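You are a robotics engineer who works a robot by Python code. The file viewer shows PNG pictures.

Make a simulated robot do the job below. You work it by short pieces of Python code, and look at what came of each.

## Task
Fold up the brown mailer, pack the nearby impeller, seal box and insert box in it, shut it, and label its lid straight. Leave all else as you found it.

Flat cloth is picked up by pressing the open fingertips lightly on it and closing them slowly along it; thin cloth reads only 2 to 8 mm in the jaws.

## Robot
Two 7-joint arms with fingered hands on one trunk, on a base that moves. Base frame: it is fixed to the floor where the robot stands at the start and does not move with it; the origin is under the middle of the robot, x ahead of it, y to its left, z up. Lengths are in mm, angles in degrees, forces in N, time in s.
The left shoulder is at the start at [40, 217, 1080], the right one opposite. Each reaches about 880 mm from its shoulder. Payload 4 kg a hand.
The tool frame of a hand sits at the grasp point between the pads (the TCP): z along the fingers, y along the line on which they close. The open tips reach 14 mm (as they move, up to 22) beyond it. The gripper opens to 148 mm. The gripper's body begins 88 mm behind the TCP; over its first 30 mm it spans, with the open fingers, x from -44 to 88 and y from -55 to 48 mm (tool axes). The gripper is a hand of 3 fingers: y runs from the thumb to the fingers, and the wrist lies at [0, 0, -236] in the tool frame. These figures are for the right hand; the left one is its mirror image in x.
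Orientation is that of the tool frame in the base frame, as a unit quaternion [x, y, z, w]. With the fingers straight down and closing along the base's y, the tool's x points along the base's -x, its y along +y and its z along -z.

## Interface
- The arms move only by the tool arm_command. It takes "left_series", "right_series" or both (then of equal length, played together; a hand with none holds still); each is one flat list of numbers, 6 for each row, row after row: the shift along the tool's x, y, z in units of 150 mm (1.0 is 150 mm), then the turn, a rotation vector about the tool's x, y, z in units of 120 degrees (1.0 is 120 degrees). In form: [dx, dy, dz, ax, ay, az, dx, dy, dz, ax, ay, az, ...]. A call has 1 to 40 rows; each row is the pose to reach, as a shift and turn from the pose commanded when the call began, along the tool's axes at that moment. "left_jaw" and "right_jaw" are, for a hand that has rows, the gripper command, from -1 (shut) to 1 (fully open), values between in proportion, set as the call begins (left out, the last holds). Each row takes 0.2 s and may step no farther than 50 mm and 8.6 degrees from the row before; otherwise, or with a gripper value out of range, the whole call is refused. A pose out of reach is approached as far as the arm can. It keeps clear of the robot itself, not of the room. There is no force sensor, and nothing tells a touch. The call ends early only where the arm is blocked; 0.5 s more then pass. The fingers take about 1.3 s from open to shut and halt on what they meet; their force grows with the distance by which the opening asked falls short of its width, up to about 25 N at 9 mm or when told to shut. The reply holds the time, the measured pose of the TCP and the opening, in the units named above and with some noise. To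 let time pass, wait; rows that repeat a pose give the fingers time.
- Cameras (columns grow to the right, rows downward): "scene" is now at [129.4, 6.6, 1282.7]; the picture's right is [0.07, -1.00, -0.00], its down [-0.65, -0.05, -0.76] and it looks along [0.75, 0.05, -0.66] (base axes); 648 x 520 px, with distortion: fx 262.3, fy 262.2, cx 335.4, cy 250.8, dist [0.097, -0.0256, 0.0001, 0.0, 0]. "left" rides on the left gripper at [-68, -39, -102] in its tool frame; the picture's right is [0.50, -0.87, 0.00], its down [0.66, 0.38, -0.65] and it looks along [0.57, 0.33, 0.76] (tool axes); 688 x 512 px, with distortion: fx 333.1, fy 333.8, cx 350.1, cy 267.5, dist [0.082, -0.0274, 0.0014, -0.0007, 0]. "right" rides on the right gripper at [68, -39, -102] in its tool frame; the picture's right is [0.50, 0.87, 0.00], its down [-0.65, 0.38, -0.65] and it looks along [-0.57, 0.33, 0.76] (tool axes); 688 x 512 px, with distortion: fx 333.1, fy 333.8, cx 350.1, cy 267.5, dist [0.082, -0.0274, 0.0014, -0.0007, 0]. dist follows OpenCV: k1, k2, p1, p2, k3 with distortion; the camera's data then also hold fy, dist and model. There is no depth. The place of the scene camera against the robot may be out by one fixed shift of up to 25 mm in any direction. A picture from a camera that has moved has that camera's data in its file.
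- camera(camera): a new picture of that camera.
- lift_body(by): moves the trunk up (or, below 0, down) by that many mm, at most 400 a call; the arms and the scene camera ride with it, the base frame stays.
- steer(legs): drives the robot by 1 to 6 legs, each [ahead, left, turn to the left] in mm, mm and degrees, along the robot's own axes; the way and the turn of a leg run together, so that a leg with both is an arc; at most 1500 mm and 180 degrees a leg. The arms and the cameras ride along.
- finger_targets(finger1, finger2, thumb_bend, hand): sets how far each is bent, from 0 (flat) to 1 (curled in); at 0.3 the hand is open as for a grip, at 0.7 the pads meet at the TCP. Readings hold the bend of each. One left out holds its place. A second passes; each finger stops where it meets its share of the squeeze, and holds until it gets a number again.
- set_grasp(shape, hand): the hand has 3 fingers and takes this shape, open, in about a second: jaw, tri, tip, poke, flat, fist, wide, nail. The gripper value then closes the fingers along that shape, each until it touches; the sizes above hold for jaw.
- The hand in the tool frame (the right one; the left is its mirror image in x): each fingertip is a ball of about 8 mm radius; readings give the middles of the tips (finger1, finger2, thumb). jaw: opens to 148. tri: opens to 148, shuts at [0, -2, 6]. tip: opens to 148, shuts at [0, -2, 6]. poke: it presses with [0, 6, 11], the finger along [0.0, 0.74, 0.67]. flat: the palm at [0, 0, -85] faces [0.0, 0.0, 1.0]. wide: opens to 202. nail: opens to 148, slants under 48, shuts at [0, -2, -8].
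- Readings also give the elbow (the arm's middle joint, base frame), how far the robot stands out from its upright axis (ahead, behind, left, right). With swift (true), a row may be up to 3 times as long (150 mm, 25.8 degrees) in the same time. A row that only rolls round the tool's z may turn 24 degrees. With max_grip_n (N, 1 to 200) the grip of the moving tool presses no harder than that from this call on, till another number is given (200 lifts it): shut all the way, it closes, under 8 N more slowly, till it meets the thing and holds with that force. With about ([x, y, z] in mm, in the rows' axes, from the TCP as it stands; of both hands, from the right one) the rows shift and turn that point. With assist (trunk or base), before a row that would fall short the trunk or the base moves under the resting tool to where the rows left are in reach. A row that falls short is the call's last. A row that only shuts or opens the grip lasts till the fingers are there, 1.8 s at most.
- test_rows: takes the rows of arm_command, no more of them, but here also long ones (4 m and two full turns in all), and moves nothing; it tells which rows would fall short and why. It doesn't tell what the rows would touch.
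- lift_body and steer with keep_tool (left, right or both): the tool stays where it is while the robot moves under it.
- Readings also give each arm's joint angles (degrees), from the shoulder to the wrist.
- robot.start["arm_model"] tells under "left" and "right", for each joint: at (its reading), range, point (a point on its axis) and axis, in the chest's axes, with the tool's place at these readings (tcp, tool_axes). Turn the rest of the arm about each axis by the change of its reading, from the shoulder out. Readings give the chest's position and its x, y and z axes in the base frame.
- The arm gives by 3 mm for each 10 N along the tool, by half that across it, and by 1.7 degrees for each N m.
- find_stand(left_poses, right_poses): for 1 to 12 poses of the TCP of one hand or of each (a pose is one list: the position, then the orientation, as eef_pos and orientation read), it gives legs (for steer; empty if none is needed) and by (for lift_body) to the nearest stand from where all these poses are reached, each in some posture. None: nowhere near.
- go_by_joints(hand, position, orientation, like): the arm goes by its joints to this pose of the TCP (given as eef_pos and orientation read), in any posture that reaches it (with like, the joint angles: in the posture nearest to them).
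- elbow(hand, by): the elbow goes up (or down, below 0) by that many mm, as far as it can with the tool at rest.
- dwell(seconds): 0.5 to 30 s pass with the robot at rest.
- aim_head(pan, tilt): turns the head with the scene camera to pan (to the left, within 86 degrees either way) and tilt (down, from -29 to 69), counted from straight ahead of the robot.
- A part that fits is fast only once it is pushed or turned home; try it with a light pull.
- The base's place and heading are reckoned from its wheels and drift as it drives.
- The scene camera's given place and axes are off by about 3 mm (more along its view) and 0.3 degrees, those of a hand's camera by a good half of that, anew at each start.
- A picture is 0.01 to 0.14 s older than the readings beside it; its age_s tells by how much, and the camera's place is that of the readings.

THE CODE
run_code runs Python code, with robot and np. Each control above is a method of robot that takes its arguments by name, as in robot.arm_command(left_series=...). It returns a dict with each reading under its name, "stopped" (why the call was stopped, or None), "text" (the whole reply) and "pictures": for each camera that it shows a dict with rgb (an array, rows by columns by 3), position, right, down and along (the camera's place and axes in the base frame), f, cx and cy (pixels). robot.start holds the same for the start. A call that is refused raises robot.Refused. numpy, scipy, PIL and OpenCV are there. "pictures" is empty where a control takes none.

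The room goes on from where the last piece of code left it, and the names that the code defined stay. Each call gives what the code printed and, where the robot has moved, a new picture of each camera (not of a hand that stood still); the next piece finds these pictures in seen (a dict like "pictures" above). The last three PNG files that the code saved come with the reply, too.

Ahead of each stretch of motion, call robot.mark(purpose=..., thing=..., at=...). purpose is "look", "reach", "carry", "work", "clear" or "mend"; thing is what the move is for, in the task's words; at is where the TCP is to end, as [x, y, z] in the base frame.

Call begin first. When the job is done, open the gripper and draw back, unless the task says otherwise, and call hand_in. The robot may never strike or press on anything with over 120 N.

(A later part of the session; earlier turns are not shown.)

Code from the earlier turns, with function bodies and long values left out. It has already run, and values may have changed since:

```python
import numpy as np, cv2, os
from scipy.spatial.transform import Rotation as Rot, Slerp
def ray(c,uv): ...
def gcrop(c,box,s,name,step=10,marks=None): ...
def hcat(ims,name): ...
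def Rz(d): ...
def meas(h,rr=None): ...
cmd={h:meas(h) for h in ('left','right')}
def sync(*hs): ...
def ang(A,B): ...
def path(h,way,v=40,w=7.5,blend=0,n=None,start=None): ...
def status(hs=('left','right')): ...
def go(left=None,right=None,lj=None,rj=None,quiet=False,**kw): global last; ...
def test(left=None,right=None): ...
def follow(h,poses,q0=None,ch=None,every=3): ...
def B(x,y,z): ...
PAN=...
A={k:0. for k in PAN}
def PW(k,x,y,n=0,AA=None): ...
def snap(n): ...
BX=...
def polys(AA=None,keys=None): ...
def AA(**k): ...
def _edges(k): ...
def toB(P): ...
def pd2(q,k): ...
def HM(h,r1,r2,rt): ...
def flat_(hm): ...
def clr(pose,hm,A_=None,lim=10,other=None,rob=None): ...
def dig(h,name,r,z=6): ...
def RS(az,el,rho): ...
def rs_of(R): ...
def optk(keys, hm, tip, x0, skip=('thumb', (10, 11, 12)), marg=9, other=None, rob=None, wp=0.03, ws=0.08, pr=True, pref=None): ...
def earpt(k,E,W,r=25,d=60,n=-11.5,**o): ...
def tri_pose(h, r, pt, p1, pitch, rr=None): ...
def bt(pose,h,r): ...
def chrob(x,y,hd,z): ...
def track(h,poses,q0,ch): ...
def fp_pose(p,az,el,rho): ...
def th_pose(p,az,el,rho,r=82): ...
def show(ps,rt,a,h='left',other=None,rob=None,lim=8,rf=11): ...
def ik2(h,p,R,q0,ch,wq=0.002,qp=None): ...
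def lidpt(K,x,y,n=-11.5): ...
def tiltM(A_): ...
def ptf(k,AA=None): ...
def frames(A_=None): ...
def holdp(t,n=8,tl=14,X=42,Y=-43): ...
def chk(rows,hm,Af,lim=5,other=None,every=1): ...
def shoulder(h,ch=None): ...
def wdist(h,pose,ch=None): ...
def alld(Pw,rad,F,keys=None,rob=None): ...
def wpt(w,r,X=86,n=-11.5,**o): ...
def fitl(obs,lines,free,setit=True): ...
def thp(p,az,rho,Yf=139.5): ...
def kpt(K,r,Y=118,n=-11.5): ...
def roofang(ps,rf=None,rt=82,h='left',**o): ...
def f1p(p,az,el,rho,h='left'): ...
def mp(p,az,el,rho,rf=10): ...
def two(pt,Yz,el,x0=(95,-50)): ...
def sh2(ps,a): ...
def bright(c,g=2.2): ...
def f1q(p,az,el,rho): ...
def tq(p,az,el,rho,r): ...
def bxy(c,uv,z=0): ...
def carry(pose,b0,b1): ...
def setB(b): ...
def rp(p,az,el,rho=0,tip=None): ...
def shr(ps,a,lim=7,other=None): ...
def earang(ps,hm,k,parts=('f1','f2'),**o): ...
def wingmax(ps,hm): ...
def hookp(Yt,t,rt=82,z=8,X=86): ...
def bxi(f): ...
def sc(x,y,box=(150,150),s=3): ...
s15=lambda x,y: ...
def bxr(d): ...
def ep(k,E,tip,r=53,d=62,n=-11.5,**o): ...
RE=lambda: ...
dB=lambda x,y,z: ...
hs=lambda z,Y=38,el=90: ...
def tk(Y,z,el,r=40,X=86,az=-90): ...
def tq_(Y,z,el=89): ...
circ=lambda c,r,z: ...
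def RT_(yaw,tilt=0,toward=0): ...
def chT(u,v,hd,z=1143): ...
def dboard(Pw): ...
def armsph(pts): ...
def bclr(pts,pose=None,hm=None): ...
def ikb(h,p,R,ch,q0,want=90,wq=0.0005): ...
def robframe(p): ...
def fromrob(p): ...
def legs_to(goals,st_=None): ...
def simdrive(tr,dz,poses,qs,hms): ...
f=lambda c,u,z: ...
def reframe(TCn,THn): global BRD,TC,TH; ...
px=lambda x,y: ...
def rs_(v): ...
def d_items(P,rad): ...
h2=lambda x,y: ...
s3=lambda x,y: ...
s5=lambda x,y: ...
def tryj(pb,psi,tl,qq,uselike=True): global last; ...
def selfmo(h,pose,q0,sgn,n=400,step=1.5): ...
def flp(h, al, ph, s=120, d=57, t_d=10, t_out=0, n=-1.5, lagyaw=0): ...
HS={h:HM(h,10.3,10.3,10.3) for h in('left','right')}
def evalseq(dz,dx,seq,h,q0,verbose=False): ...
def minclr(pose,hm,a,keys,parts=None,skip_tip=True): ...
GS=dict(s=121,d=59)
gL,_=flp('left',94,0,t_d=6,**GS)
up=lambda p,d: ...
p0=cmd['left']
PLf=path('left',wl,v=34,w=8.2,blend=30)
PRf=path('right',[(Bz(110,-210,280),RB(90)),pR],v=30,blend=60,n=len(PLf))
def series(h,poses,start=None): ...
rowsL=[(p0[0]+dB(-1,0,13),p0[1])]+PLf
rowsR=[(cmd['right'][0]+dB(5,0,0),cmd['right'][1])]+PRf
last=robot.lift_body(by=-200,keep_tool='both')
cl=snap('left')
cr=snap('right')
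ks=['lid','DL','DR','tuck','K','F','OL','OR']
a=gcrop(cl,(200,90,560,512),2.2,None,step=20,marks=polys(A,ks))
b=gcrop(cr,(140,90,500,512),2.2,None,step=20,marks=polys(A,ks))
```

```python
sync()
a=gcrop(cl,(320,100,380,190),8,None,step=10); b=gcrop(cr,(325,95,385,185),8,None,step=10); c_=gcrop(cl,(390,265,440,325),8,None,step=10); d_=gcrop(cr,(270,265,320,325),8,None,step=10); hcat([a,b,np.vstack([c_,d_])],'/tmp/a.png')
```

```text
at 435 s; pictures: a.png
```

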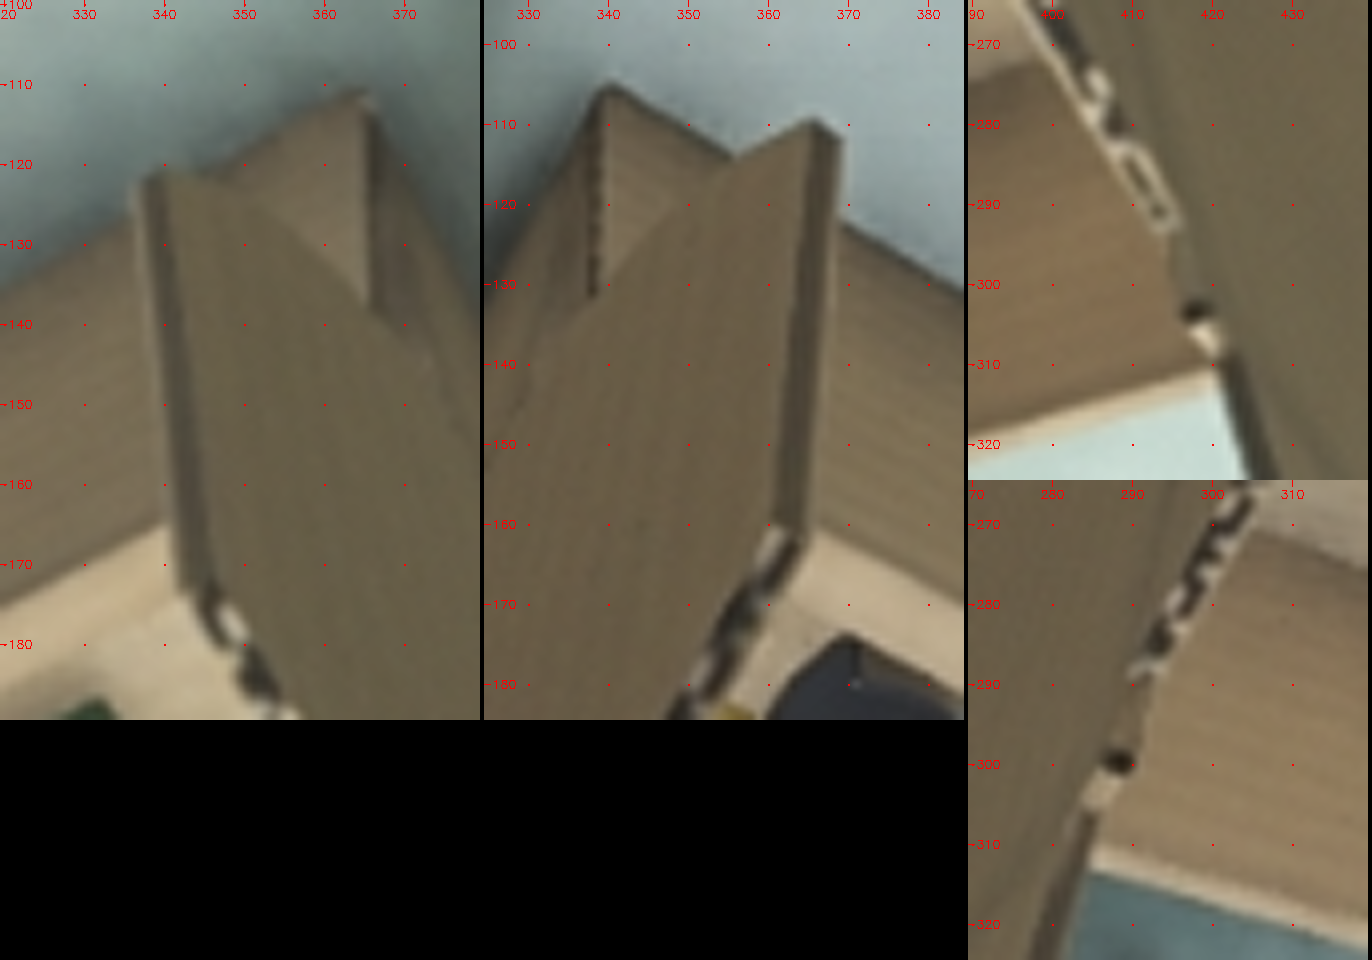

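```python
obs=[(cl,(344.3,172.5),'DL',388,193.26,-1.5),(cl,(338,121.5),'DL',330,193.26,-1.5),(cl,(417.5,302.5),'lid',422,118.3,-1.5),
     (cr,(363,161.5),'DR',388,-193.26,-1.5),(cr,(367.5,110.5),'DR',330,-193.26,-1.5),(cr,(288.5,299),'lid',422,-118.3,-1.5),
     (cl,(365,110.5),'base',173,130,-3),(cr,(340,105),'base',173,-130,-3)]
b0=dict(o=BX['o'].copy(),a=BX['a'])
for fr in (['x','y','a'],['x','y','a','K'],['x','y','z','a','K'],['x','y','z','a','lid']):
    fitl(obs,[],fr,setit=False)
for c,uv,k,*xy in obs:
    o_,d=ray(c,uv); P=PW(k,*xy); print(k,xy,np.round(toB(o_+d*((P-o_)@d))-toB(P),1))
```

```text
o [445.7 379.2   0. ] T [  30.5 -159.8] a -5.2 {} res [2.1 1.5 3.2 2.  1.3 2.4 3.7 3.8] []
o [442.5 379.5   0. ] T [  27.3 -159.8] a -5.2 {'K': 85} res [2.  1.6 1.4 2.  1.4 0.8 2.3 2.1] []
o [442.6 379.5   1.4] T [  27.4 -159.8] a -5.2 {'K': 85} res [1.4 1.2 2.3 1.4 1.  1.8 1.9 1.7] []
o [442.9 379.4   1.4] T [  27.7 -159.8] a -5.2 {'lid': -2} res [1.4 1.  2.2 1.4 1.1 1.8 1.8 1.7] []
DL [388, 193.26, -1.5] [ 2.7 -5.2  1.8]
DL [330, 193.26, -1.5] [ 0.9 -5.   1.6]
lid [422, 118.3, -1.5] [ 5.1 -1.5  0.1]
DR [388, -193.26, -1.5] [ 3.4 -1.3 -1.8]
DR [330, -193.26, -1.5] [ 2.7 -2.3 -1.5]
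lid [422, -118.3, -1.5] [ 4.1 -1.4 -3.5]
base [173, 130, -3] [-1.  -5.8  2.4]
base [173, -130, -3] [-0.5 -1.8 -0.5]
at 435 s; pictures: none, as the robot has not moved
```

```python
fitl(obs,[],['x','y','a','K']); print(A['K'])
DH={'left':np.zeros(3),'right':np.zeros(3)}
for h,c in(('left',cl),('right',cr)):
    e=[]
    for c_,uv,k,*xy in obs:
        if c_ is c and k!='base':
            o_,d=ray(c,uv); P=PW(k,*xy); e.append(o_+d*((P-o_)@d)-P)
    DH[h]=np.mean(e,0); print(h,DH[h])
AL0=180-A['K']
def fl2(h,al,ph,td,to,ly,dx=0):
    p,a=flp(h,al,ph,t_d=td,t_out=to,lagyaw=ly if h=='left' else -ly,**GS); return (p[0]+DH[h]+dB(dx,0,0),p[1])
def key2rows(keys,steps):
    out=[]
    for k0,k1,n in zip(keys[:-1],keys[1:],steps):
        out+=[np.array(k0,float)+(np.array(k1,float)-k0)*(i+1)/n for i in range(n)]
    return out
K0=(AL0,0,6,0,0,0)
foldk=key2rows([K0,(91,5,6,0,0,0),(89,18,6,0,0,0),(87,97,3,6,3,0)],[2,2,12])
lowk=key2rows([foldk[-1],(76,97,1,8,5,0),(45,96,-5,12,10,30)],[3,8])
G={h:fl2(h,*K0) for h in('left','right')}
RW={h:path(h,[up(G[h],25),G[h]],v=20)+[fl2(h,*k) for k in foldk+lowk] for h in G}
print(len(RW['left']),len(RW['right']))
t=test(left=RW['left'],right=RW['right'])
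for h in G: follow(h,RW[h],every=5)
```

```text
o [442.5 379.5   0. ] T [  27.3 -159.8] a -5.2 {'K': 85} res [2.  1.6 1.4 2.  1.4 0.8 2.3 2.1] []
84.8157711310349
left [-0.1 -0.8  0.2]
right [0.  0.9 0.3]
30 30
every row is in reach
left fingertips at the last pose, as now bent (base frame): [[498.0, 466.0, 906.0], [552.0, 452.0, 953.0], [544.0, 523.0, 924.0]]
right fingertips at the last pose, as now bent (base frame): [[481.0, 283.0, 908.0], [536.0, 284.0, 958.0], [515.0, 220.0, 925.0]]
0 [ 651.4  544.5 1050.4] q [ 109.   14.  -85.   37. -138.  147.  -31.] e 0 0 elb [ 435.  674. 1185.] wr [ 673.  567. 1284.]
5 [ 624.5  539.4 1014.3] q [ 100.   25.  -70.   68. -143.  142.    3.] e 0 0 elb [ 439.  740. 1131.] wr [ 622.  564. 1249.]
10 [ 590.1  526.6 1013.1] q [  95.   26.  -63.   81. -152.  150.   39.] e 0 0 elb [ 440.  749. 1109.] wr [ 577.  548. 1247.]
15 [ 569.5  499.  1011.8] q [  92.   23.  -58.   87. -161.  157.   71.] e 0 0 elb [ 446.  732. 1094.] wr [ 550.  522. 1246.]
20 [ 550.5  480.6 1001.9] q [  88.   24.  -54.  100. -162.  153.  100.] e 0 0 elb [ 446.  736. 1069.] wr [ 501.  514. 1230.]
25 [532.6 483.1 969.2] q [  81.   30.  -55.  122. -163.  138.  115.] e 0 0 elb [ 433.  774. 1030.] wr [ 426.  535. 1173.]
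29 [530.1 484.1 936. ] q [  84.   38.  -72.  134. -163.  113.  136.] e 0 0 elb [ 416.  818. 1042.] wr [ 383.  548. 1109.]
0 [ 618.4  182.9 1048.9] q [ 115.   11. -115.   29. -103.  133.  -33.] e 0 0 elb [ 366.  141. 1208.] wr [ 635.  157. 1283.]
5 [ 592.6  189.3 1014.4] q [ 114.   26. -103.   64. -104.  115.    9.] e 0 0 elb [ 335.   53. 1200.] wr [ 585.  166. 1249.]
10 [ 561.   208.2 1013.2] q [ 114.   30.  -98.   79. -107.  113.   53.] e 0 0 elb [ 321.   29. 1196.] wr [ 544.  189. 1248.]
15 [ 545.7  239.  1011.9] q [ 112.   30.  -92.   85. -110.  113.   92.] e 0 0 elb [ 326.   30. 1188.] wr [ 523.  220. 1246.]
20 [ 530.4  260.5 1002. ] q [ 108.   33.  -86.   99. -116.  108.  123.] e 0 0 elb [ 321.   12. 1168.] wr [ 476.  236. 1230.]
25 [512.4 261.3 969.3] q [ 103.   41.  -84.  121. -130.   98.  137.] e 0 0 elb [ 298.  -28. 1132.] wr [ 398.  230. 1173.]
29 [509.7 260.8 936. ] q [  97.   45.  -88.  134. -150.   92.  146.] e 0 0 elb [ 285.  -47. 1098.] wr [ 354.  224. 1109.]
at 435 s; pictures: scene
```

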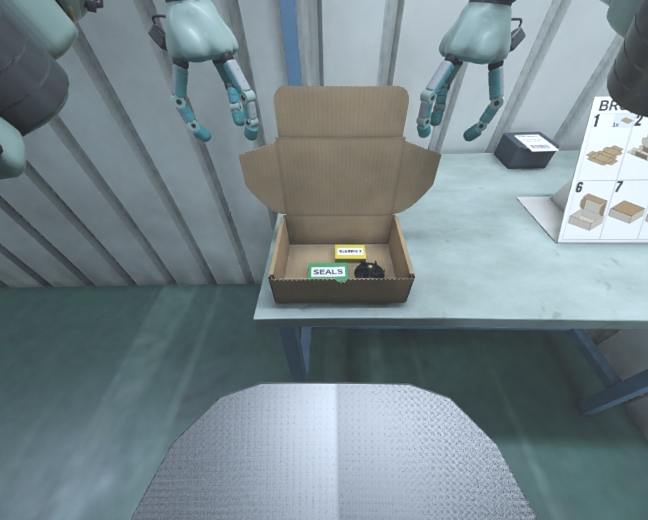

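```python
robot.mark(purpose='reach',thing="mailer lid's dust flaps",at=G['left'][0].tolist())
go(left=path('left',[up(G['left'],25),G['left']],v=16),right=path('right',[up(G['right'],25),G['right']],v=16),lj=-0.4,rj=-0.4,quiet=True)
go(left=[G['left']],right=[G['right']],lj=-1,rj=-1)
print(last['left_fingertips'],last['right_fingertips'])
```

```text
left pos [ 646.8  538.  1011.7] err [-1.1 -0.6 -2.2] rot err 0.5 w 1.5 q [ 103.7   19.3  -78.9   50.4 -137.3  142.3  -18.7] elb [ 439.   702.  1156.6]
    tips [[643.5, 543.2, 1006.5], [641.9, 532.8, 1007.5], [654.1, 536.8, 1005.8]] bend [0.71, 0.71, 0.69]
right pos [ 612.8  185.9 1012. ] err [-2.9  0.  -1.9] rot err 0.3 w 3.6 q [ 113.5   17.4 -109.4   44.3 -101.9  124.5  -18.6] elb [ 358.6  101.3 1198.2]
    tips [[608.4, 182.4, 1006.3], [609.5, 191.2, 1007.4], [621.1, 186.2, 1006.5]] bend [0.71, 0.71, 0.68]
clock 439.3 stopped None chest [29.6, 440.8, 1064.3]
[[-5.4, 3.3, 4.9], [5.1, 4.0, 5.1], [-0.1, -7.8, 5.3]] [[4.5, 3.5, 5.6], [-4.4, 3.3, 5.4], [-0.6, -8.7, 4.8]]
at 439 s; pictures: scene, right, left
```

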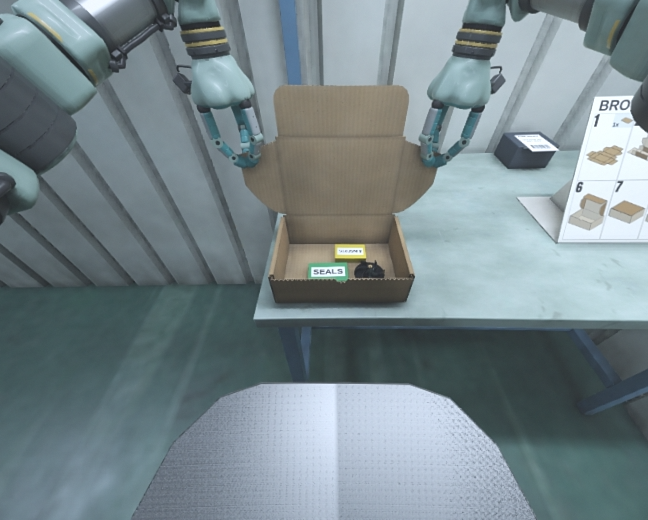

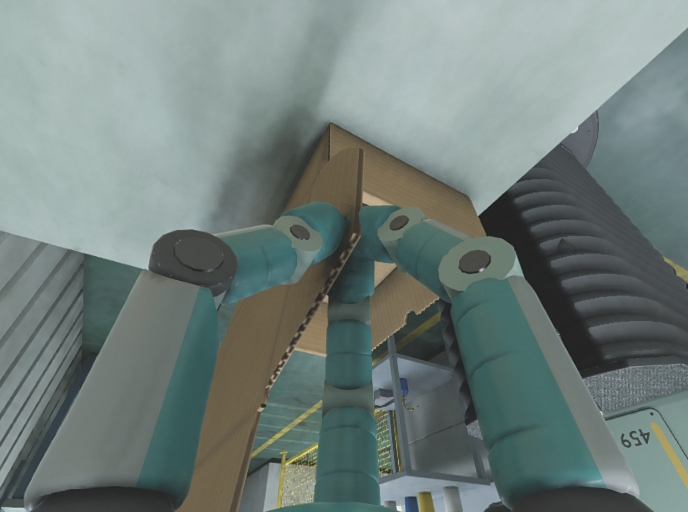

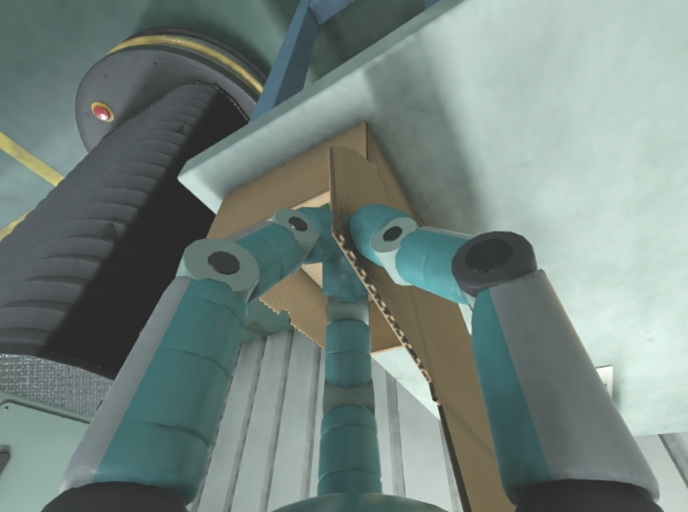

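```python
robot.mark(purpose='work',thing="mailer lid's dust flaps",at=fl2('left',*foldk[-1])[0].tolist())
go(left=[fl2('left',*k) for k in foldk],right=[fl2('right',*k) for k in foldk])
print(last['left_fingertips'],last['right_fingertips'])
k=foldk[-1]; a_=AA(lid=180-A['K']-k[0],DL=k[1],DR=k[1])
cs=snap('scene'); gcrop(cs,(230,60,460,320),4.5,'/tmp/a.png',step=10,marks=polys(a_,['lid','DL','DR','tuck','F']))
```

```text
left pos [ 563.2  481.4 1011.8] err [-2.4  2.3  0.5] rot err 0.5 w 1.9 q [  99.1   25.2  -69.5   90.3 -136.7  135.3  111.8] elb [ 439.9  741.4 1127.5]
    tips [[558.3, 477.7, 1006.7], [568.1, 476.3, 1007.2], [563.9, 488.6, 1005.7]] bend [0.71, 0.71, 0.69]
right pos [ 542.5  259.3 1010.8] err [-3.   0.  -0.5] rot err 0.4 w 3.6 q [ 110.5   29.2  -88.6   88.8 -112.7  114.   116.2] elb [ 332.1   33.9 1181.5]
    tips [[538.3, 263.7, 1005.6], [547.8, 263.5, 1007.4], [542.3, 251.1, 1005.2]] bend [0.71, 0.71, 0.68]
clock 443.3 stopped None chest [27.8, 442.1, 1062.8]
[[-5.4, 3.3, 4.9], [4.4, 4.5, 5.6], [-0.1, -7.8, 5.3]] [[5.4, 3.1, 5.0], [-4.1, 4.6, 4.4], [-0.6, -8.7, 4.8]]
at 443 s; pictures: scene, right, left, a.png
```

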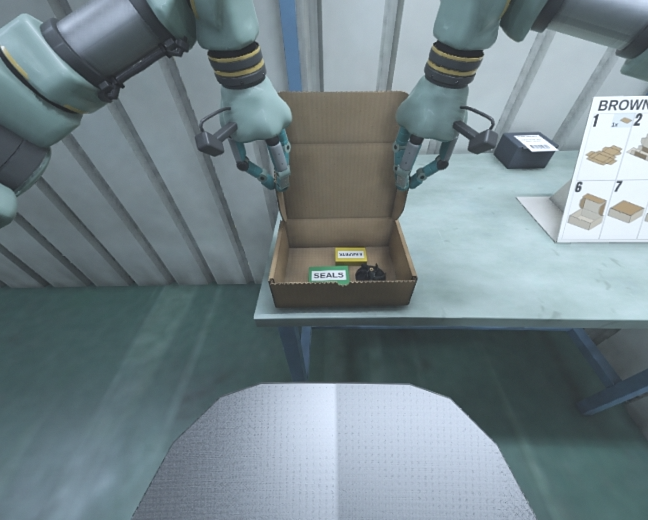

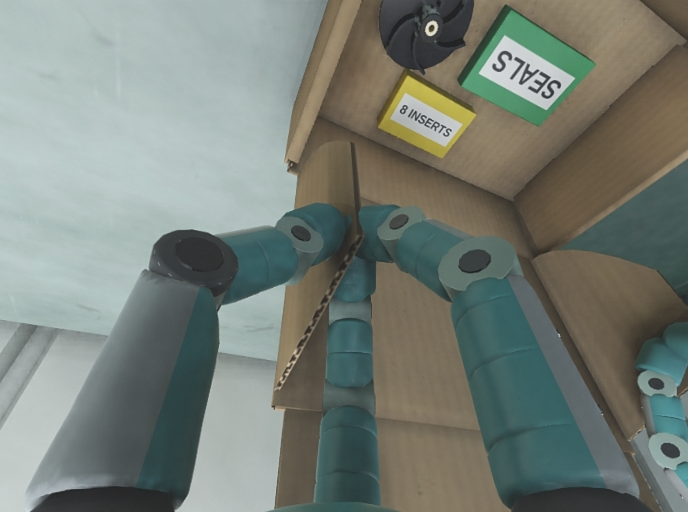

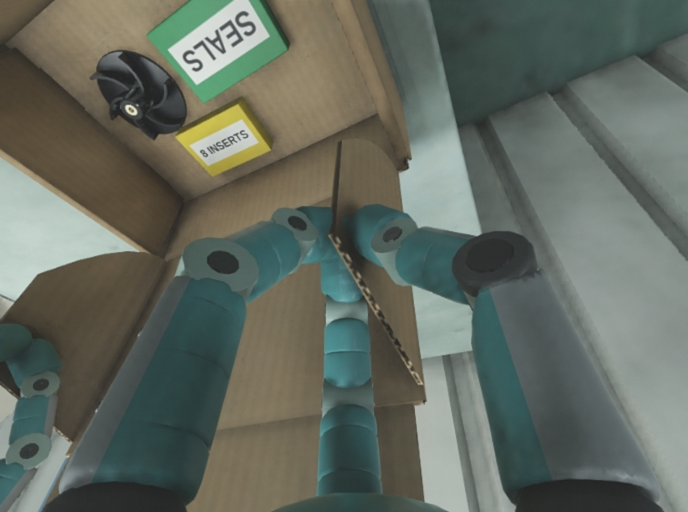

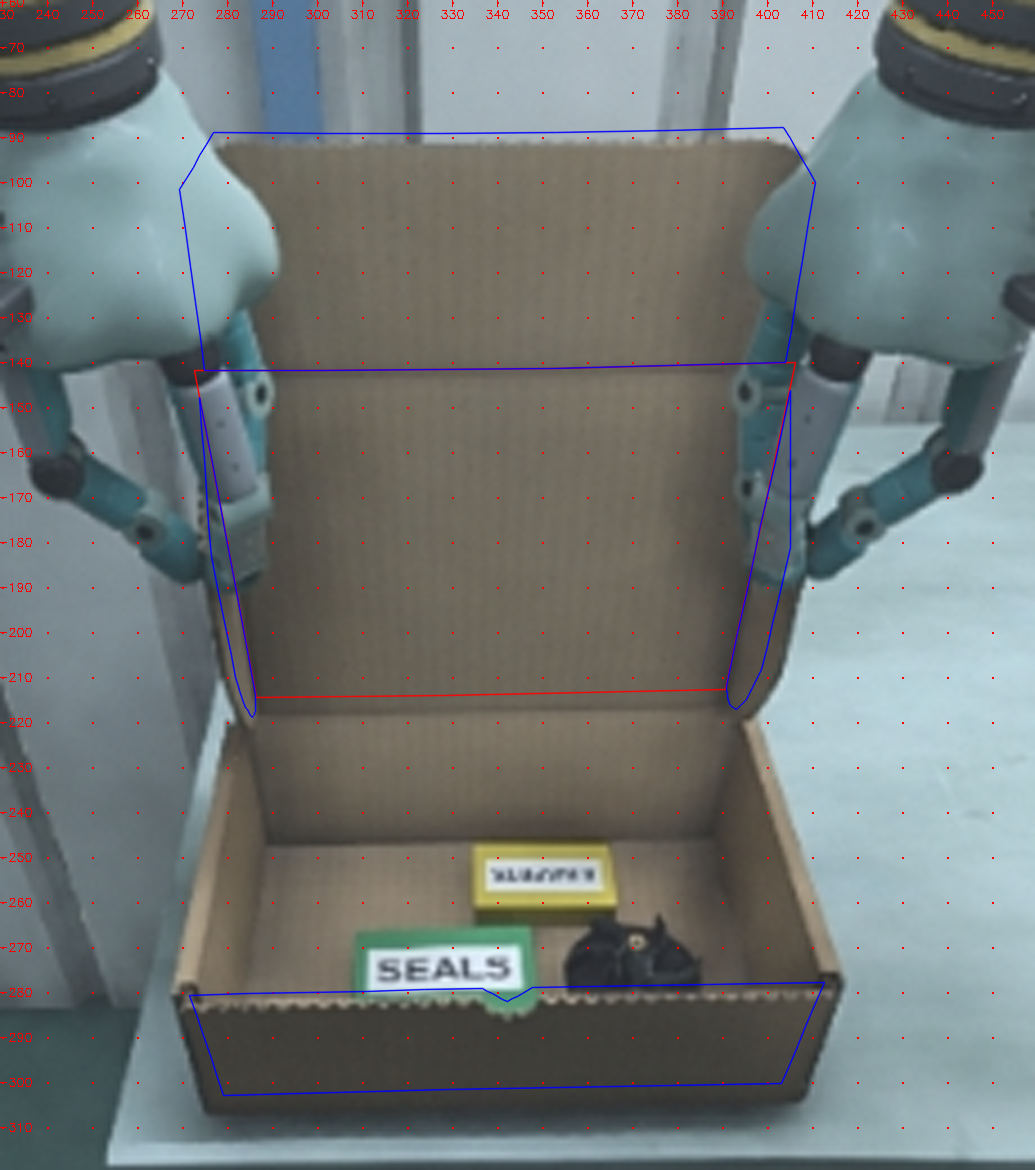

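```python
cl=seen['left']; cr=seen['right']
A.update(lid=180-A['K']-87,DL=97,DR=97)
obs=[(cl,(333.5,234),'DL',388,193.26,-1.5),(cl,(339,141),'DL',330,193.26,-1.5),(cl,(425,401),'lid',422,118.3,-1.5),(cl,(183,201),'base',171.5,-123,0),(cl,(8,43),'base',0,-120,0),
     (cr,(361,236),'DR',388,-193.26,-1.5),(cr,(353,143),'DR',330,-193.26,-1.5),(cr,(274,406),'lid',422,-118.3,-1.5),(cr,(514,200),'base',171.5,123,0),(cr,(684,43),'base',0,120,0)]
fitl(obs,[],['x','y','a','lid','DL','DR'])
ks=['lid','DL','DR','tuck','K','F','IL','IR','RL','RR']
a=gcrop(cl,(0,0,480,440),1.8,None,step=20,marks=polys(A,ks)); b=gcrop(cr,(208,0,688,440),1.8,None,step=20,marks=polys(A,ks)); hcat([a,b],'/tmp/a.png')
print(A)
for h,k in(('left','DL'),('right','DR')):
    p,R=meas(h); R_,t_=ptf(k,A); q=(toB(p+R@[0,-2,6])-t_)@R_; print(h,'pinch s,d,n',q[0]-256,abs(q[1])-118.32,q[2])
```

```text
o [433.6 379.6   0. ] T [  18.4 -160.6] a -4.8 {'lid': 5, 'DL': 96, 'DR': 95} res [1.7 0.6 1.7 5.1 8.3 0.3 0.6 2.7 5.7 8. ] []
{'base': 0.0, 'F': 84.0, 'FL': 90.0, 'FR': 90, 'K': np.float64(84.8157711310349), 'KL': 90.0, 'KR': 90, 'lid': np.float64(5.139730122647447), 'DL': np.float64(95.72322998171327), 'DR': np.float64(94.93660999081759), 'tuck': 0, 'OL': 90.0, 'RL': 88.0, 'IL': 93.0, 'OR': 90, 'RR': 88, 'IR': 93, 'tilt': 0.0}
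left pinch s,d,n 118.46424672072993 58.21571797280504 -1.283405240072993
right pinch s,d,n 117.45469350147954 60.34504448916579 1.0691914813525376
at 443 s; pictures: a.png
```

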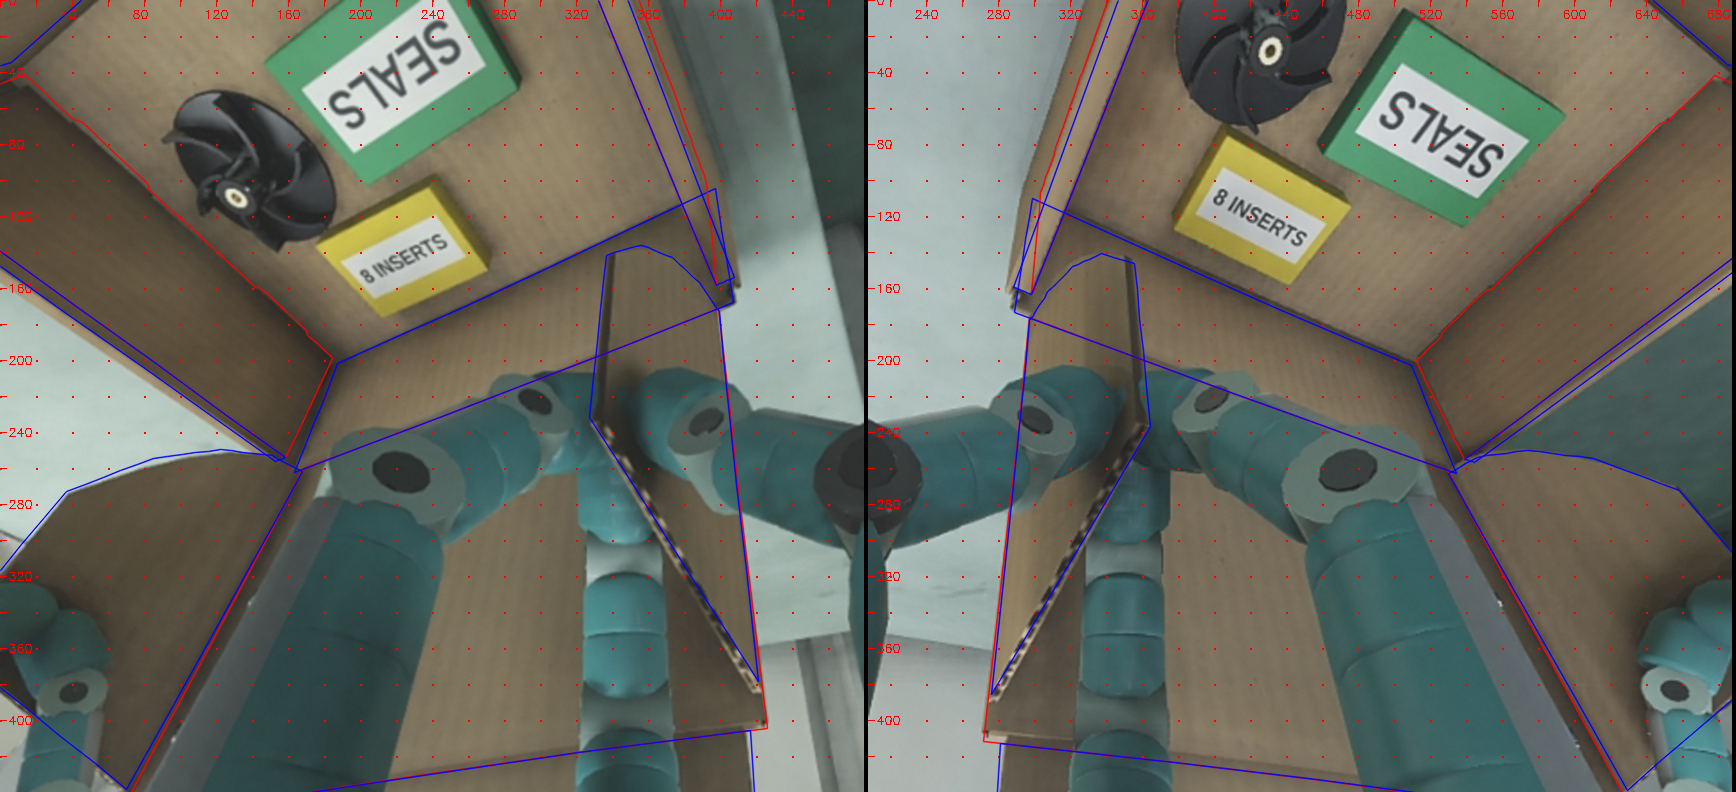

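```python
GS=dict(s=119,d=59); DH={'left':np.zeros(3),'right':np.zeros(3)}
k0=(90,97,3,6,3,0)
for h in DH:
    e=cmd[h][0]-fl2(h,*k0)[0]; print(h,np.round(e@Rz(BX['a']),1),'meas',np.round((meas(h)[0]-fl2(h,*k0)[0])@Rz(BX['a']),1),ang(cmd[h][1],fl2(h,*k0)[1]))
lowk=key2rows([k0,(85,97.5,2,7,4,3),(74,98,1,8,5,10),(60,97,-2,10,7,25),(45,95,-5,12,10,40)],[1,3,4,4])
RW={h:[fl2(h,*k) for k in lowk] for h in DH}
t=test(left=RW['left'],right=RW['right'])
for h in RW: follow(h,RW[h],every=4)
for i,k in enumerate(lowk):
    a_=AA(lid=180-A['K']-k[0],DL=k[1],DR=k[1]); p=RW['left'][i]; 
    if i%3==2: print(k,clr((p[0]-dB(k[5],0,0),p[1]),HS['left'],a_,lim=12))
```

```text
left [ 3.  -0.9 -1.1] meas [ 0.4  1.2 -0.5] 3.02336419266951
right [ 1.5  0.8 -1. ] meas [-1.5  0.5 -1.5] 3.0233641926695114
every row is in reach
left fingertips at the last pose, as now bent (base frame): [[529.0, 481.0, 926.0], [536.0, 479.0, 932.0], [536.0, 491.0, 928.0]]
right fingertips at the last pose, as now bent (base frame): [[509.0, 263.0, 926.0], [515.0, 264.0, 933.0], [514.0, 251.0, 928.0]]
0 [ 555.1  480.5 1006.7] q [  97.   26.  -68.   92. -137.  134.  113.] e 0 0 elb [ 438.  747. 1118.] wr [ 525.  511. 1239.]
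4 [538.3 481.9 985.6] q [  91.   30.  -64.  112. -145.  129.  124.] e 0 0 elb [ 433.  775. 1085.] wr [ 458.  523. 1203.]
8 [532.3 483.9 958.7] q [  86.   34.  -65.  125. -155.  122.  129.] e 0 0 elb [ 425.  798. 1053.] wr [ 413.  538. 1155.]
11 [532.  485.7 934.3] q [  85.   38.  -74.  134. -162.  112.  136.] e 0 0 elb [ 414.  819. 1045.] wr [ 385.  549. 1108.]
0 [ 536.4  259.7 1006.7] q [ 109.   31.  -88.   91. -113.  112.  117.] e 0 0 elb [ 326.   28. 1174.] wr [ 502.  235. 1239.]
4 [519.6 261.2 985.6] q [ 105.   38.  -84.  111. -122.  103.  131.] e 0 0 elb [ 307.   -9. 1148.] wr [ 434.  234. 1203.]
8 [513.3 260.1 958.7] q [ 101.   43.  -85.  124. -135.   95.  139.] e 0 0 elb [ 292.  -34. 1120.] wr [ 387.  227. 1155.]
11 [512.8 258.5 934.3] q [  96.   46.  -88.  133. -149.   91.  143.] e 0 0 elb [ 282.  -47. 1095.] wr [ 358.  221. 1108.]
[77.7 97.8  1.3  7.7  4.7  7.7] thumb12-DL -1, f111-DL -3, f24-lid 9, f212-DL -2, f24-tuck 8
[67.  97.5 -0.5  9.   6.  17.5] thumb12-DL -1, f111-DL -4, f24-lid 8, f212-DL -2, f24-tuck 8
[56.2 96.5 -2.8 10.5  7.8 28.8] thumb12-DL -1, f111-DL -4, f24-lid 8, f212-DL -1, f24-tuck 7
[45. 95. -5. 12. 10. 40.] thumb12-DL -2, f111-DL -5, f24-lid 7, f212-DL -1, f24-tuck 7, palm0-tuck 10
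at 443 s; pictures: scene
```

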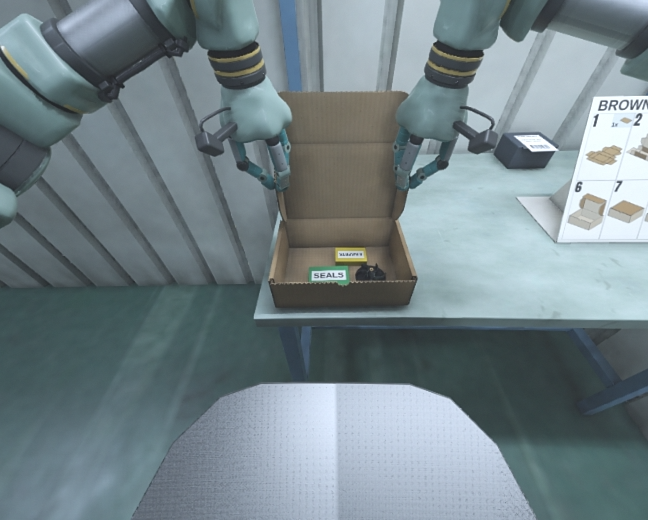

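```python
robot.mark(purpose='work',thing="mailer lid",at=RW['left'][-1][0].tolist())
go(left=RW['left'],right=RW['right'])
print(last['left_fingertips'],last['right_fingertips'])
b_=dict(o=BX['o'].copy(),a=BX['a']); BX['o']=B(40,0,0); A.update(lid=180-A['K']-45,DL=94,DR=94)
cs=snap('scene'); gcrop(cs,(230,110,460,320),4.5,'/tmp/a.png',step=10,marks=polys(A,['lid','DL','DR','tuck','F']))
```

```text
left pos [529.9 485.  933.8] err [-2.1 -0.7 -0.5] rot err 0.7 w 1.8 q [  85.8   38.4  -74.2  135.4 -162.7  113.1  137.4] elb [ 414.1  823.3 1047. ]
    tips [[527.9, 479.6, 927.0], [535.7, 478.4, 933.7], [535.4, 491.1, 929.1]] bend [0.71, 0.71, 0.69]
right pos [508.4 258.2 932.3] err [-4.4 -0.3 -2. ] rot err 0.5 w 4.0 q [  97.2   45.9  -88.5  134.5 -149.6   91.2  145.2] elb [ 281.8  -51.9 1097.9]
    tips [[507.8, 263.2, 925.8], [513.8, 263.5, 932.3], [513.0, 250.4, 928.2]] bend [0.71, 0.71, 0.68]
clock 446.2 stopped None chest [26.6, 441.6, 1061.7]
[[-5.3, 5.0, 5.1], [5.0, 4.7, 5.5], [-0.1, -7.8, 5.3]] [[4.7, 4.3, 5.2], [-4.1, 4.6, 4.4], [-0.6, -8.7, 4.8]]
at 446 s; pictures: scene, right, left, a.png
```

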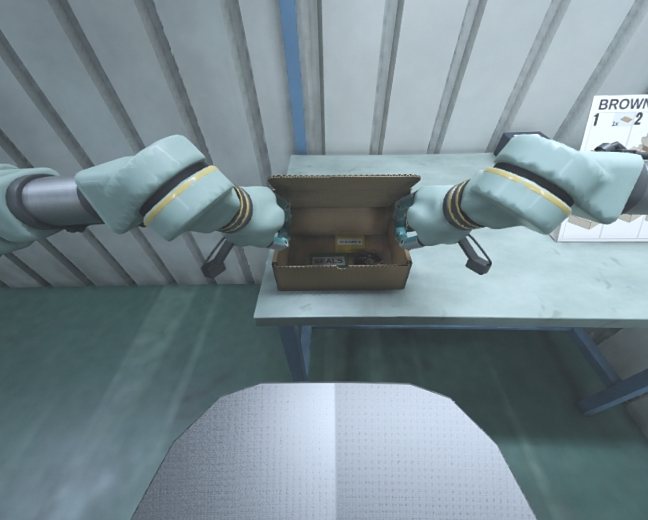

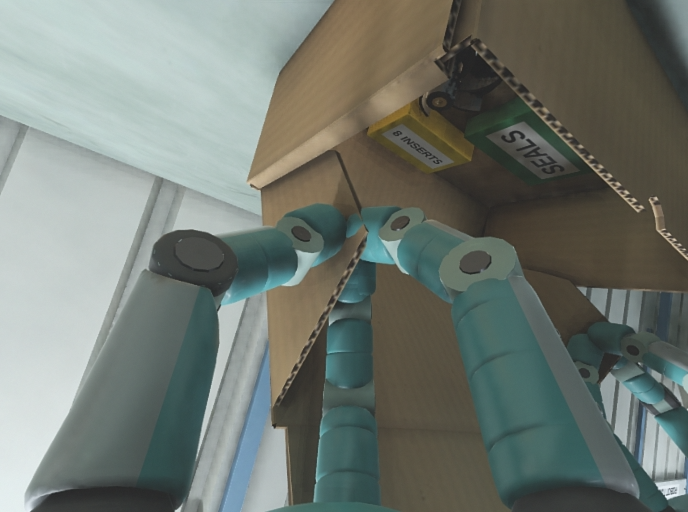

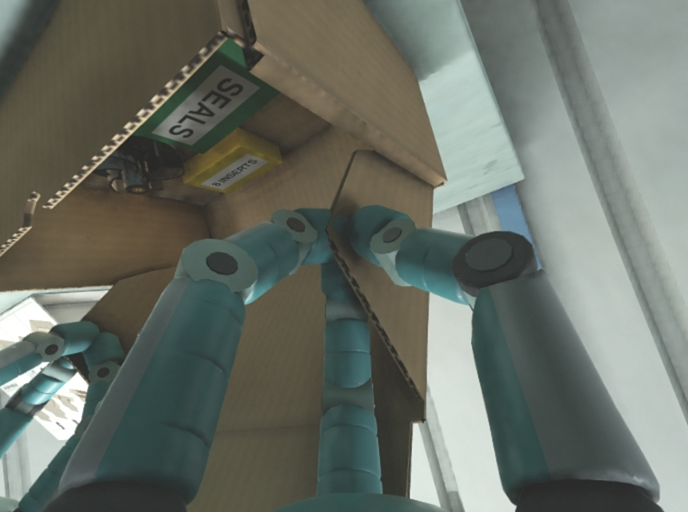

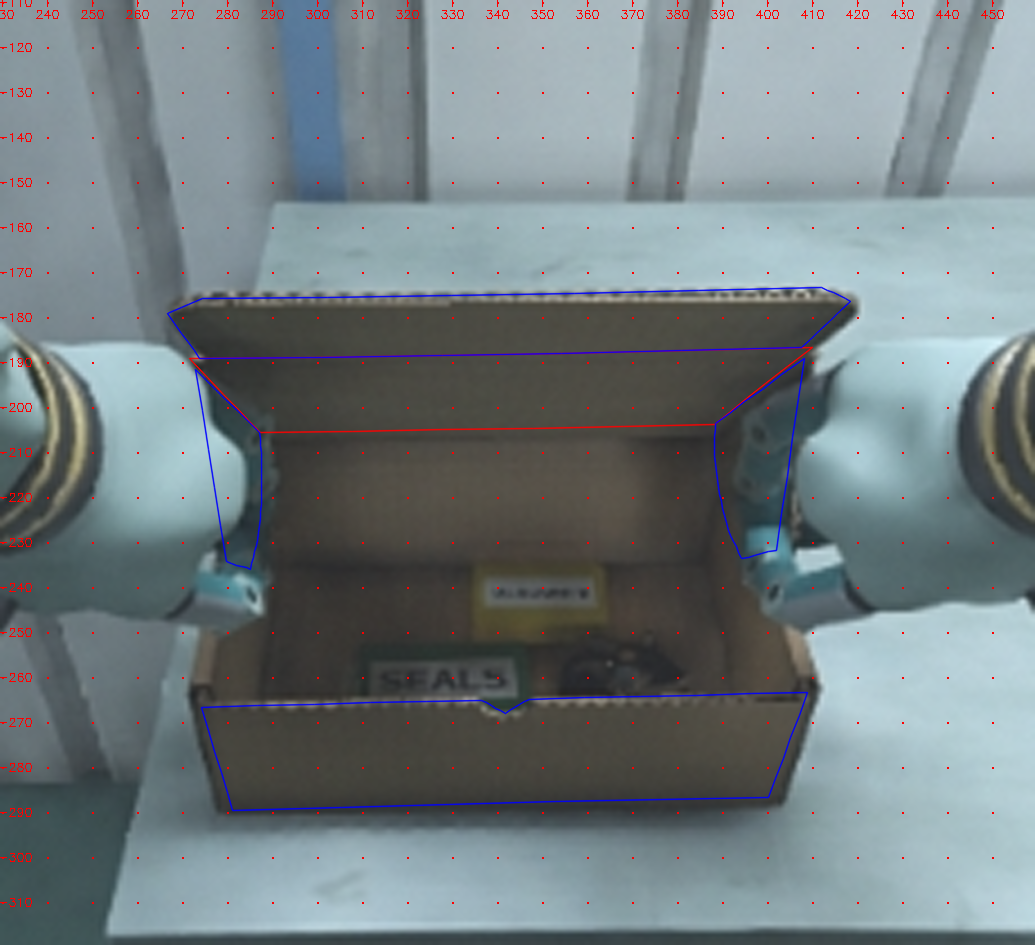

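```python
cl=seen['left']; cr=seen['right']
ks=['lid','DL','DR','tuck','K','F','OL','OR','RL','RR']
a=gcrop(cl,(0,0,480,512),1.8,None,step=20,marks=polys(A,ks)); b=gcrop(cr,(208,0,688,512),1.8,None,step=20,marks=polys(A,ks)); hcat([a,b],'/tmp/a.png')
a=gcrop(cl,(190,0,290,90),7,None,step=10); b=gcrop(cr,(420,0,520,90),7,None,step=10); a2=gcrop(cl,(380,130,480,220),7,None,step=10); b2=gcrop(cr,(220,130,320,220),7,None,step=10); hcat([np.vstack([a,a2]),np.vstack([b,b2])],'/tmp/b.png')
```

```text
at 446 s; pictures: a.png, b.png
```

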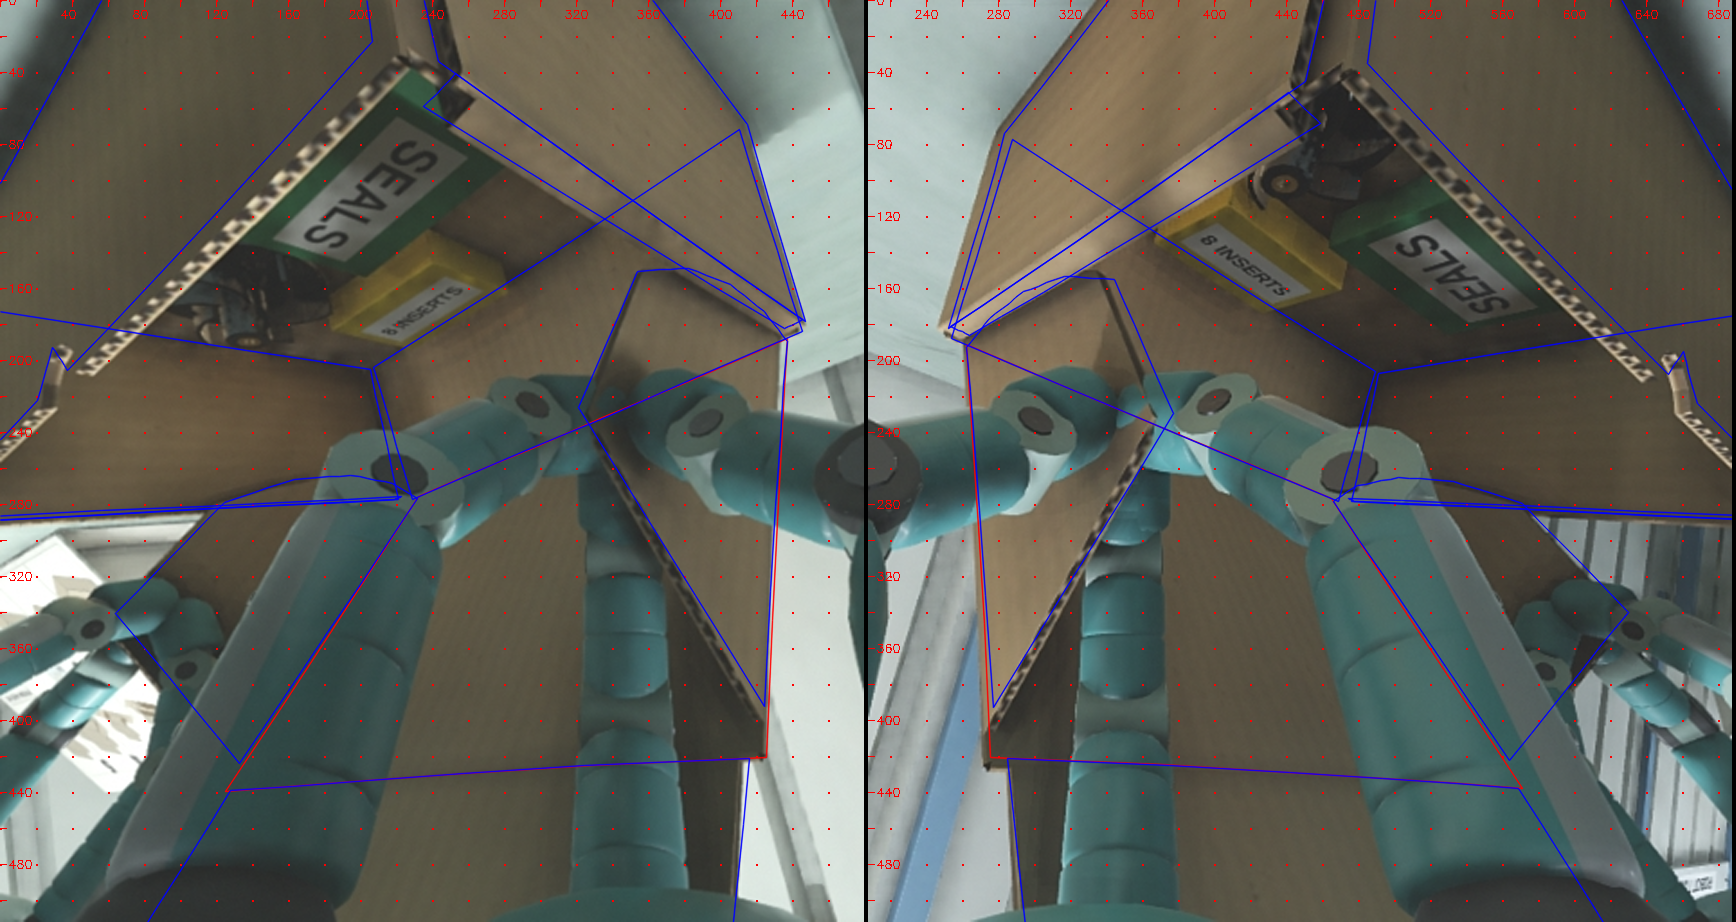

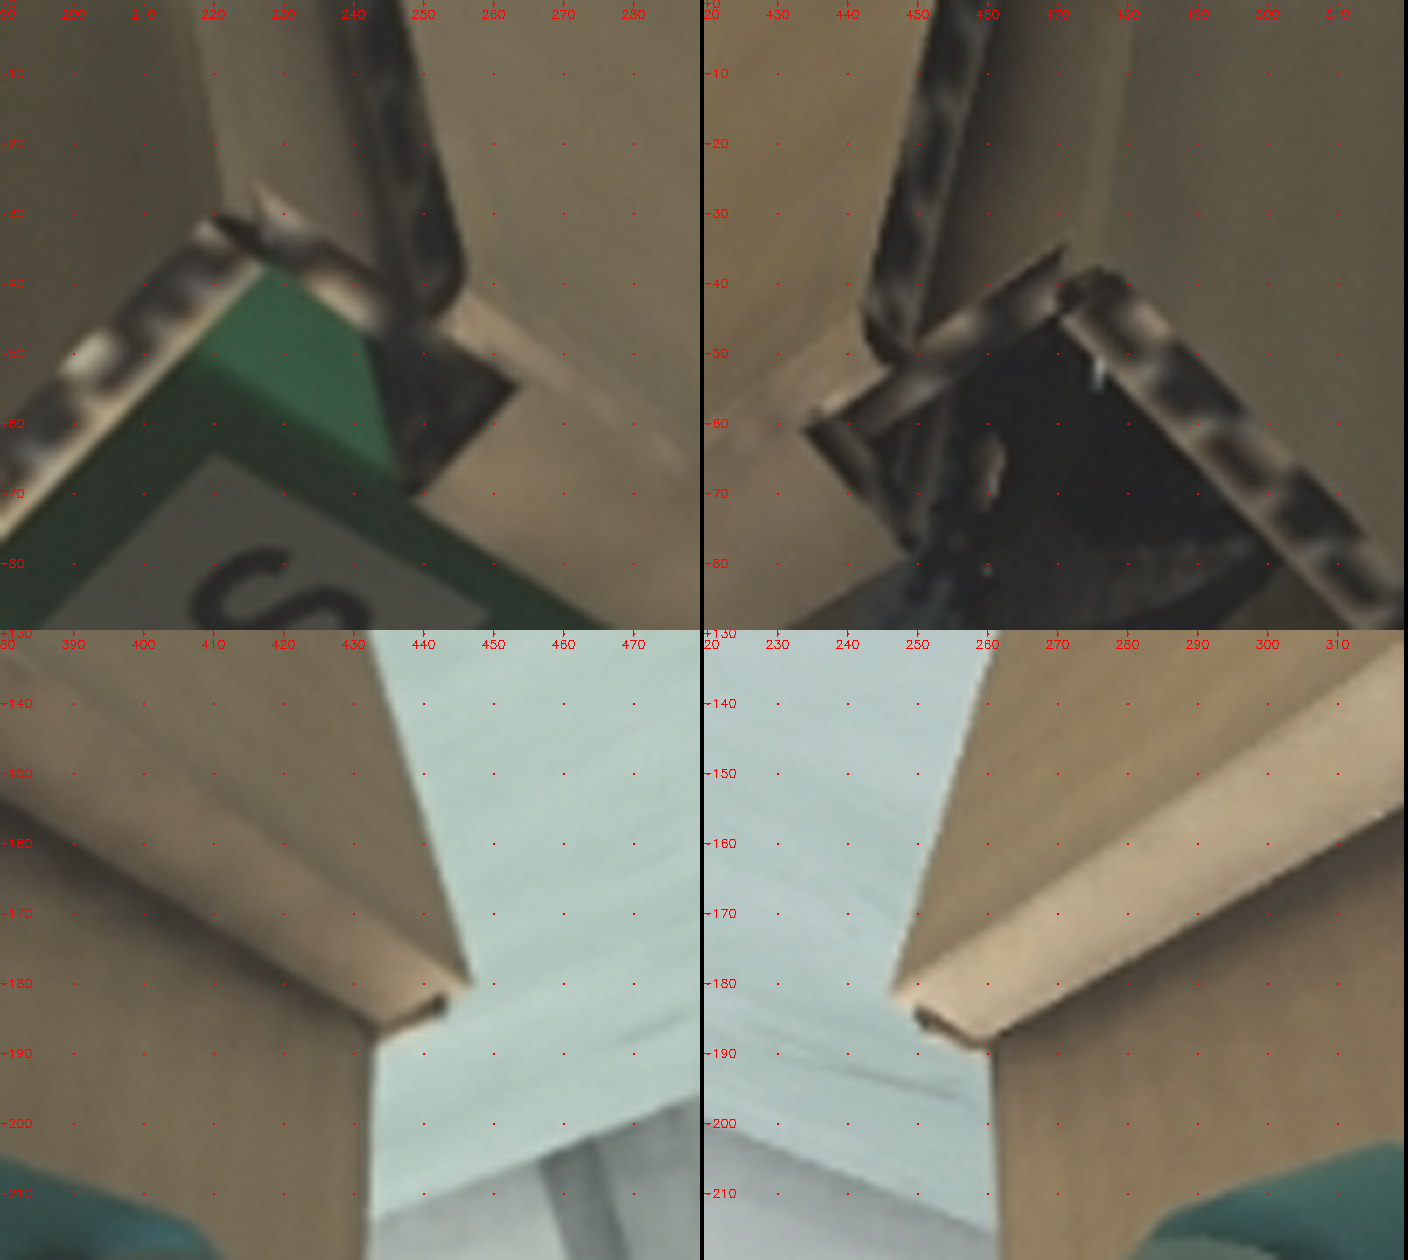

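```python
print(PAN['OL'],PAN['RL'],PAN['IL'],PAN['base'])
obs=[(cl,(222,34),'F',-83,124.7,-1.5),(cl,(47,204),'F',-83,9.86,-1.5),(cl,(417,69),'base',171.5,132,-3),(cl,(424,421),'lid',422,118.3,-1.5),(cl,(327,228),'DL',388,193.26,-1.5),(cl,(356,151),'DL',330,193.26,-1.5),(cl,(433,188),'K',256,119,-1.5),
     (cr,(475,41),'F',-83,-124.7,-1.5),(cr,(641,208),'F',-83,-9.86,-1.5),(cr,(280,73),'base',171.5,-132,-3),(cr,(274,425),'lid',422,-118.3,-1.5),(cr,(369,230),'DR',388,-193.26,-1.5),(cr,(337,152),'DR',330,-193.26,-1.5),(cr,(260,189),'K',256,-119,-1.5)]
fitl(obs,[],['x','y','a','lid','DL','DR','F','K'],setit=False)
fitl(obs,[],['x','y','z','a','lid','DL','DR','F','K'],setit=False)
fitl(obs,[],['x','y','z','a','lid','DL','DR','F','K','tilt'],setit=False)
def tri(c1,u1,c2,u2):
    o1,d1=ray(c1,u1); o2,d2=ray(c2,u2); t=np.linalg.lstsq(np.c_[d1,-d2],o2-o1,rcond=None)[0]; a,b=o1+d1*t[0],o2+d2*t[1]; return np.round(toB((a+b)/2),1),round(np.linalg.norm(a-b),1)
print('notch L edge',tri(cl,(47,204),cr,(660,231)),'notch R edge',tri(cl,(27,229),cr,(641,208)))
```

```text
('base', (0, 128.18), (1, 0), [(0, 128.18), (-0.988, 211.004), (172.5, 211.004), (171.5, 128.18)]) ('OL', (0, 211.004), (1, 0), [(2, 211.004), (2, 218.399), (169.5, 218.399), (169.5, 211.004)]) ('RL', (0, 218.399), (1, 0), [(2, 218.399), (5, 299.251), (24, 299.251), (26, 301.716), (55, 301.716), (57, 299.251), (114, 299.251), (116, 301.716), (146, 301.716), (148, 299.251), (166.5, 299.251), (169.5, 218.399)]) (None, None, None, [(0, 128.18), (171.5, 128.18), (171.5, -128.18), (0, -128.18)])
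o [478.3 375.4   0. ] T [  63.3 -160.3] a -5.2 {'lid': 45, 'DL': 93, 'DR': 92, 'F': 84, 'K': 89} res [0.2 1.  2.2 1.7 0.5 0.4 2.4 0.3 0.1 3.9 0.9 0.7 0.7 0.9] []
o [478.6 375.4  -0.3] T [  63.6 -160.3] a -5.2 {'lid': 45, 'DL': 93, 'DR': 92, 'F': 84, 'K': 89} res [0.2 0.8 2.2 1.6 0.5 0.5 2.3 0.5 0.2 3.9 0.9 0.7 0.7 0.7] []
o [478.6 375.4  -0.3] T [  63.6 -160.3] a -5.2 {'lid': 45, 'DL': 93, 'DR': 92, 'F': 84, 'K': 89, 'tilt': 0} res [0.2 0.8 2.2 1.6 0.5 0.5 2.3 0.5 0.2 3.9 0.9 0.7 0.7 0.7] []
notch L edge (array([-5.9, 13.5, 83.7]), np.float64(2.0)) notch R edge (array([ -6.1, -13.5,  84. ]), np.float64(0.5))
at 446 s; pictures: none, as the robot has not moved
```

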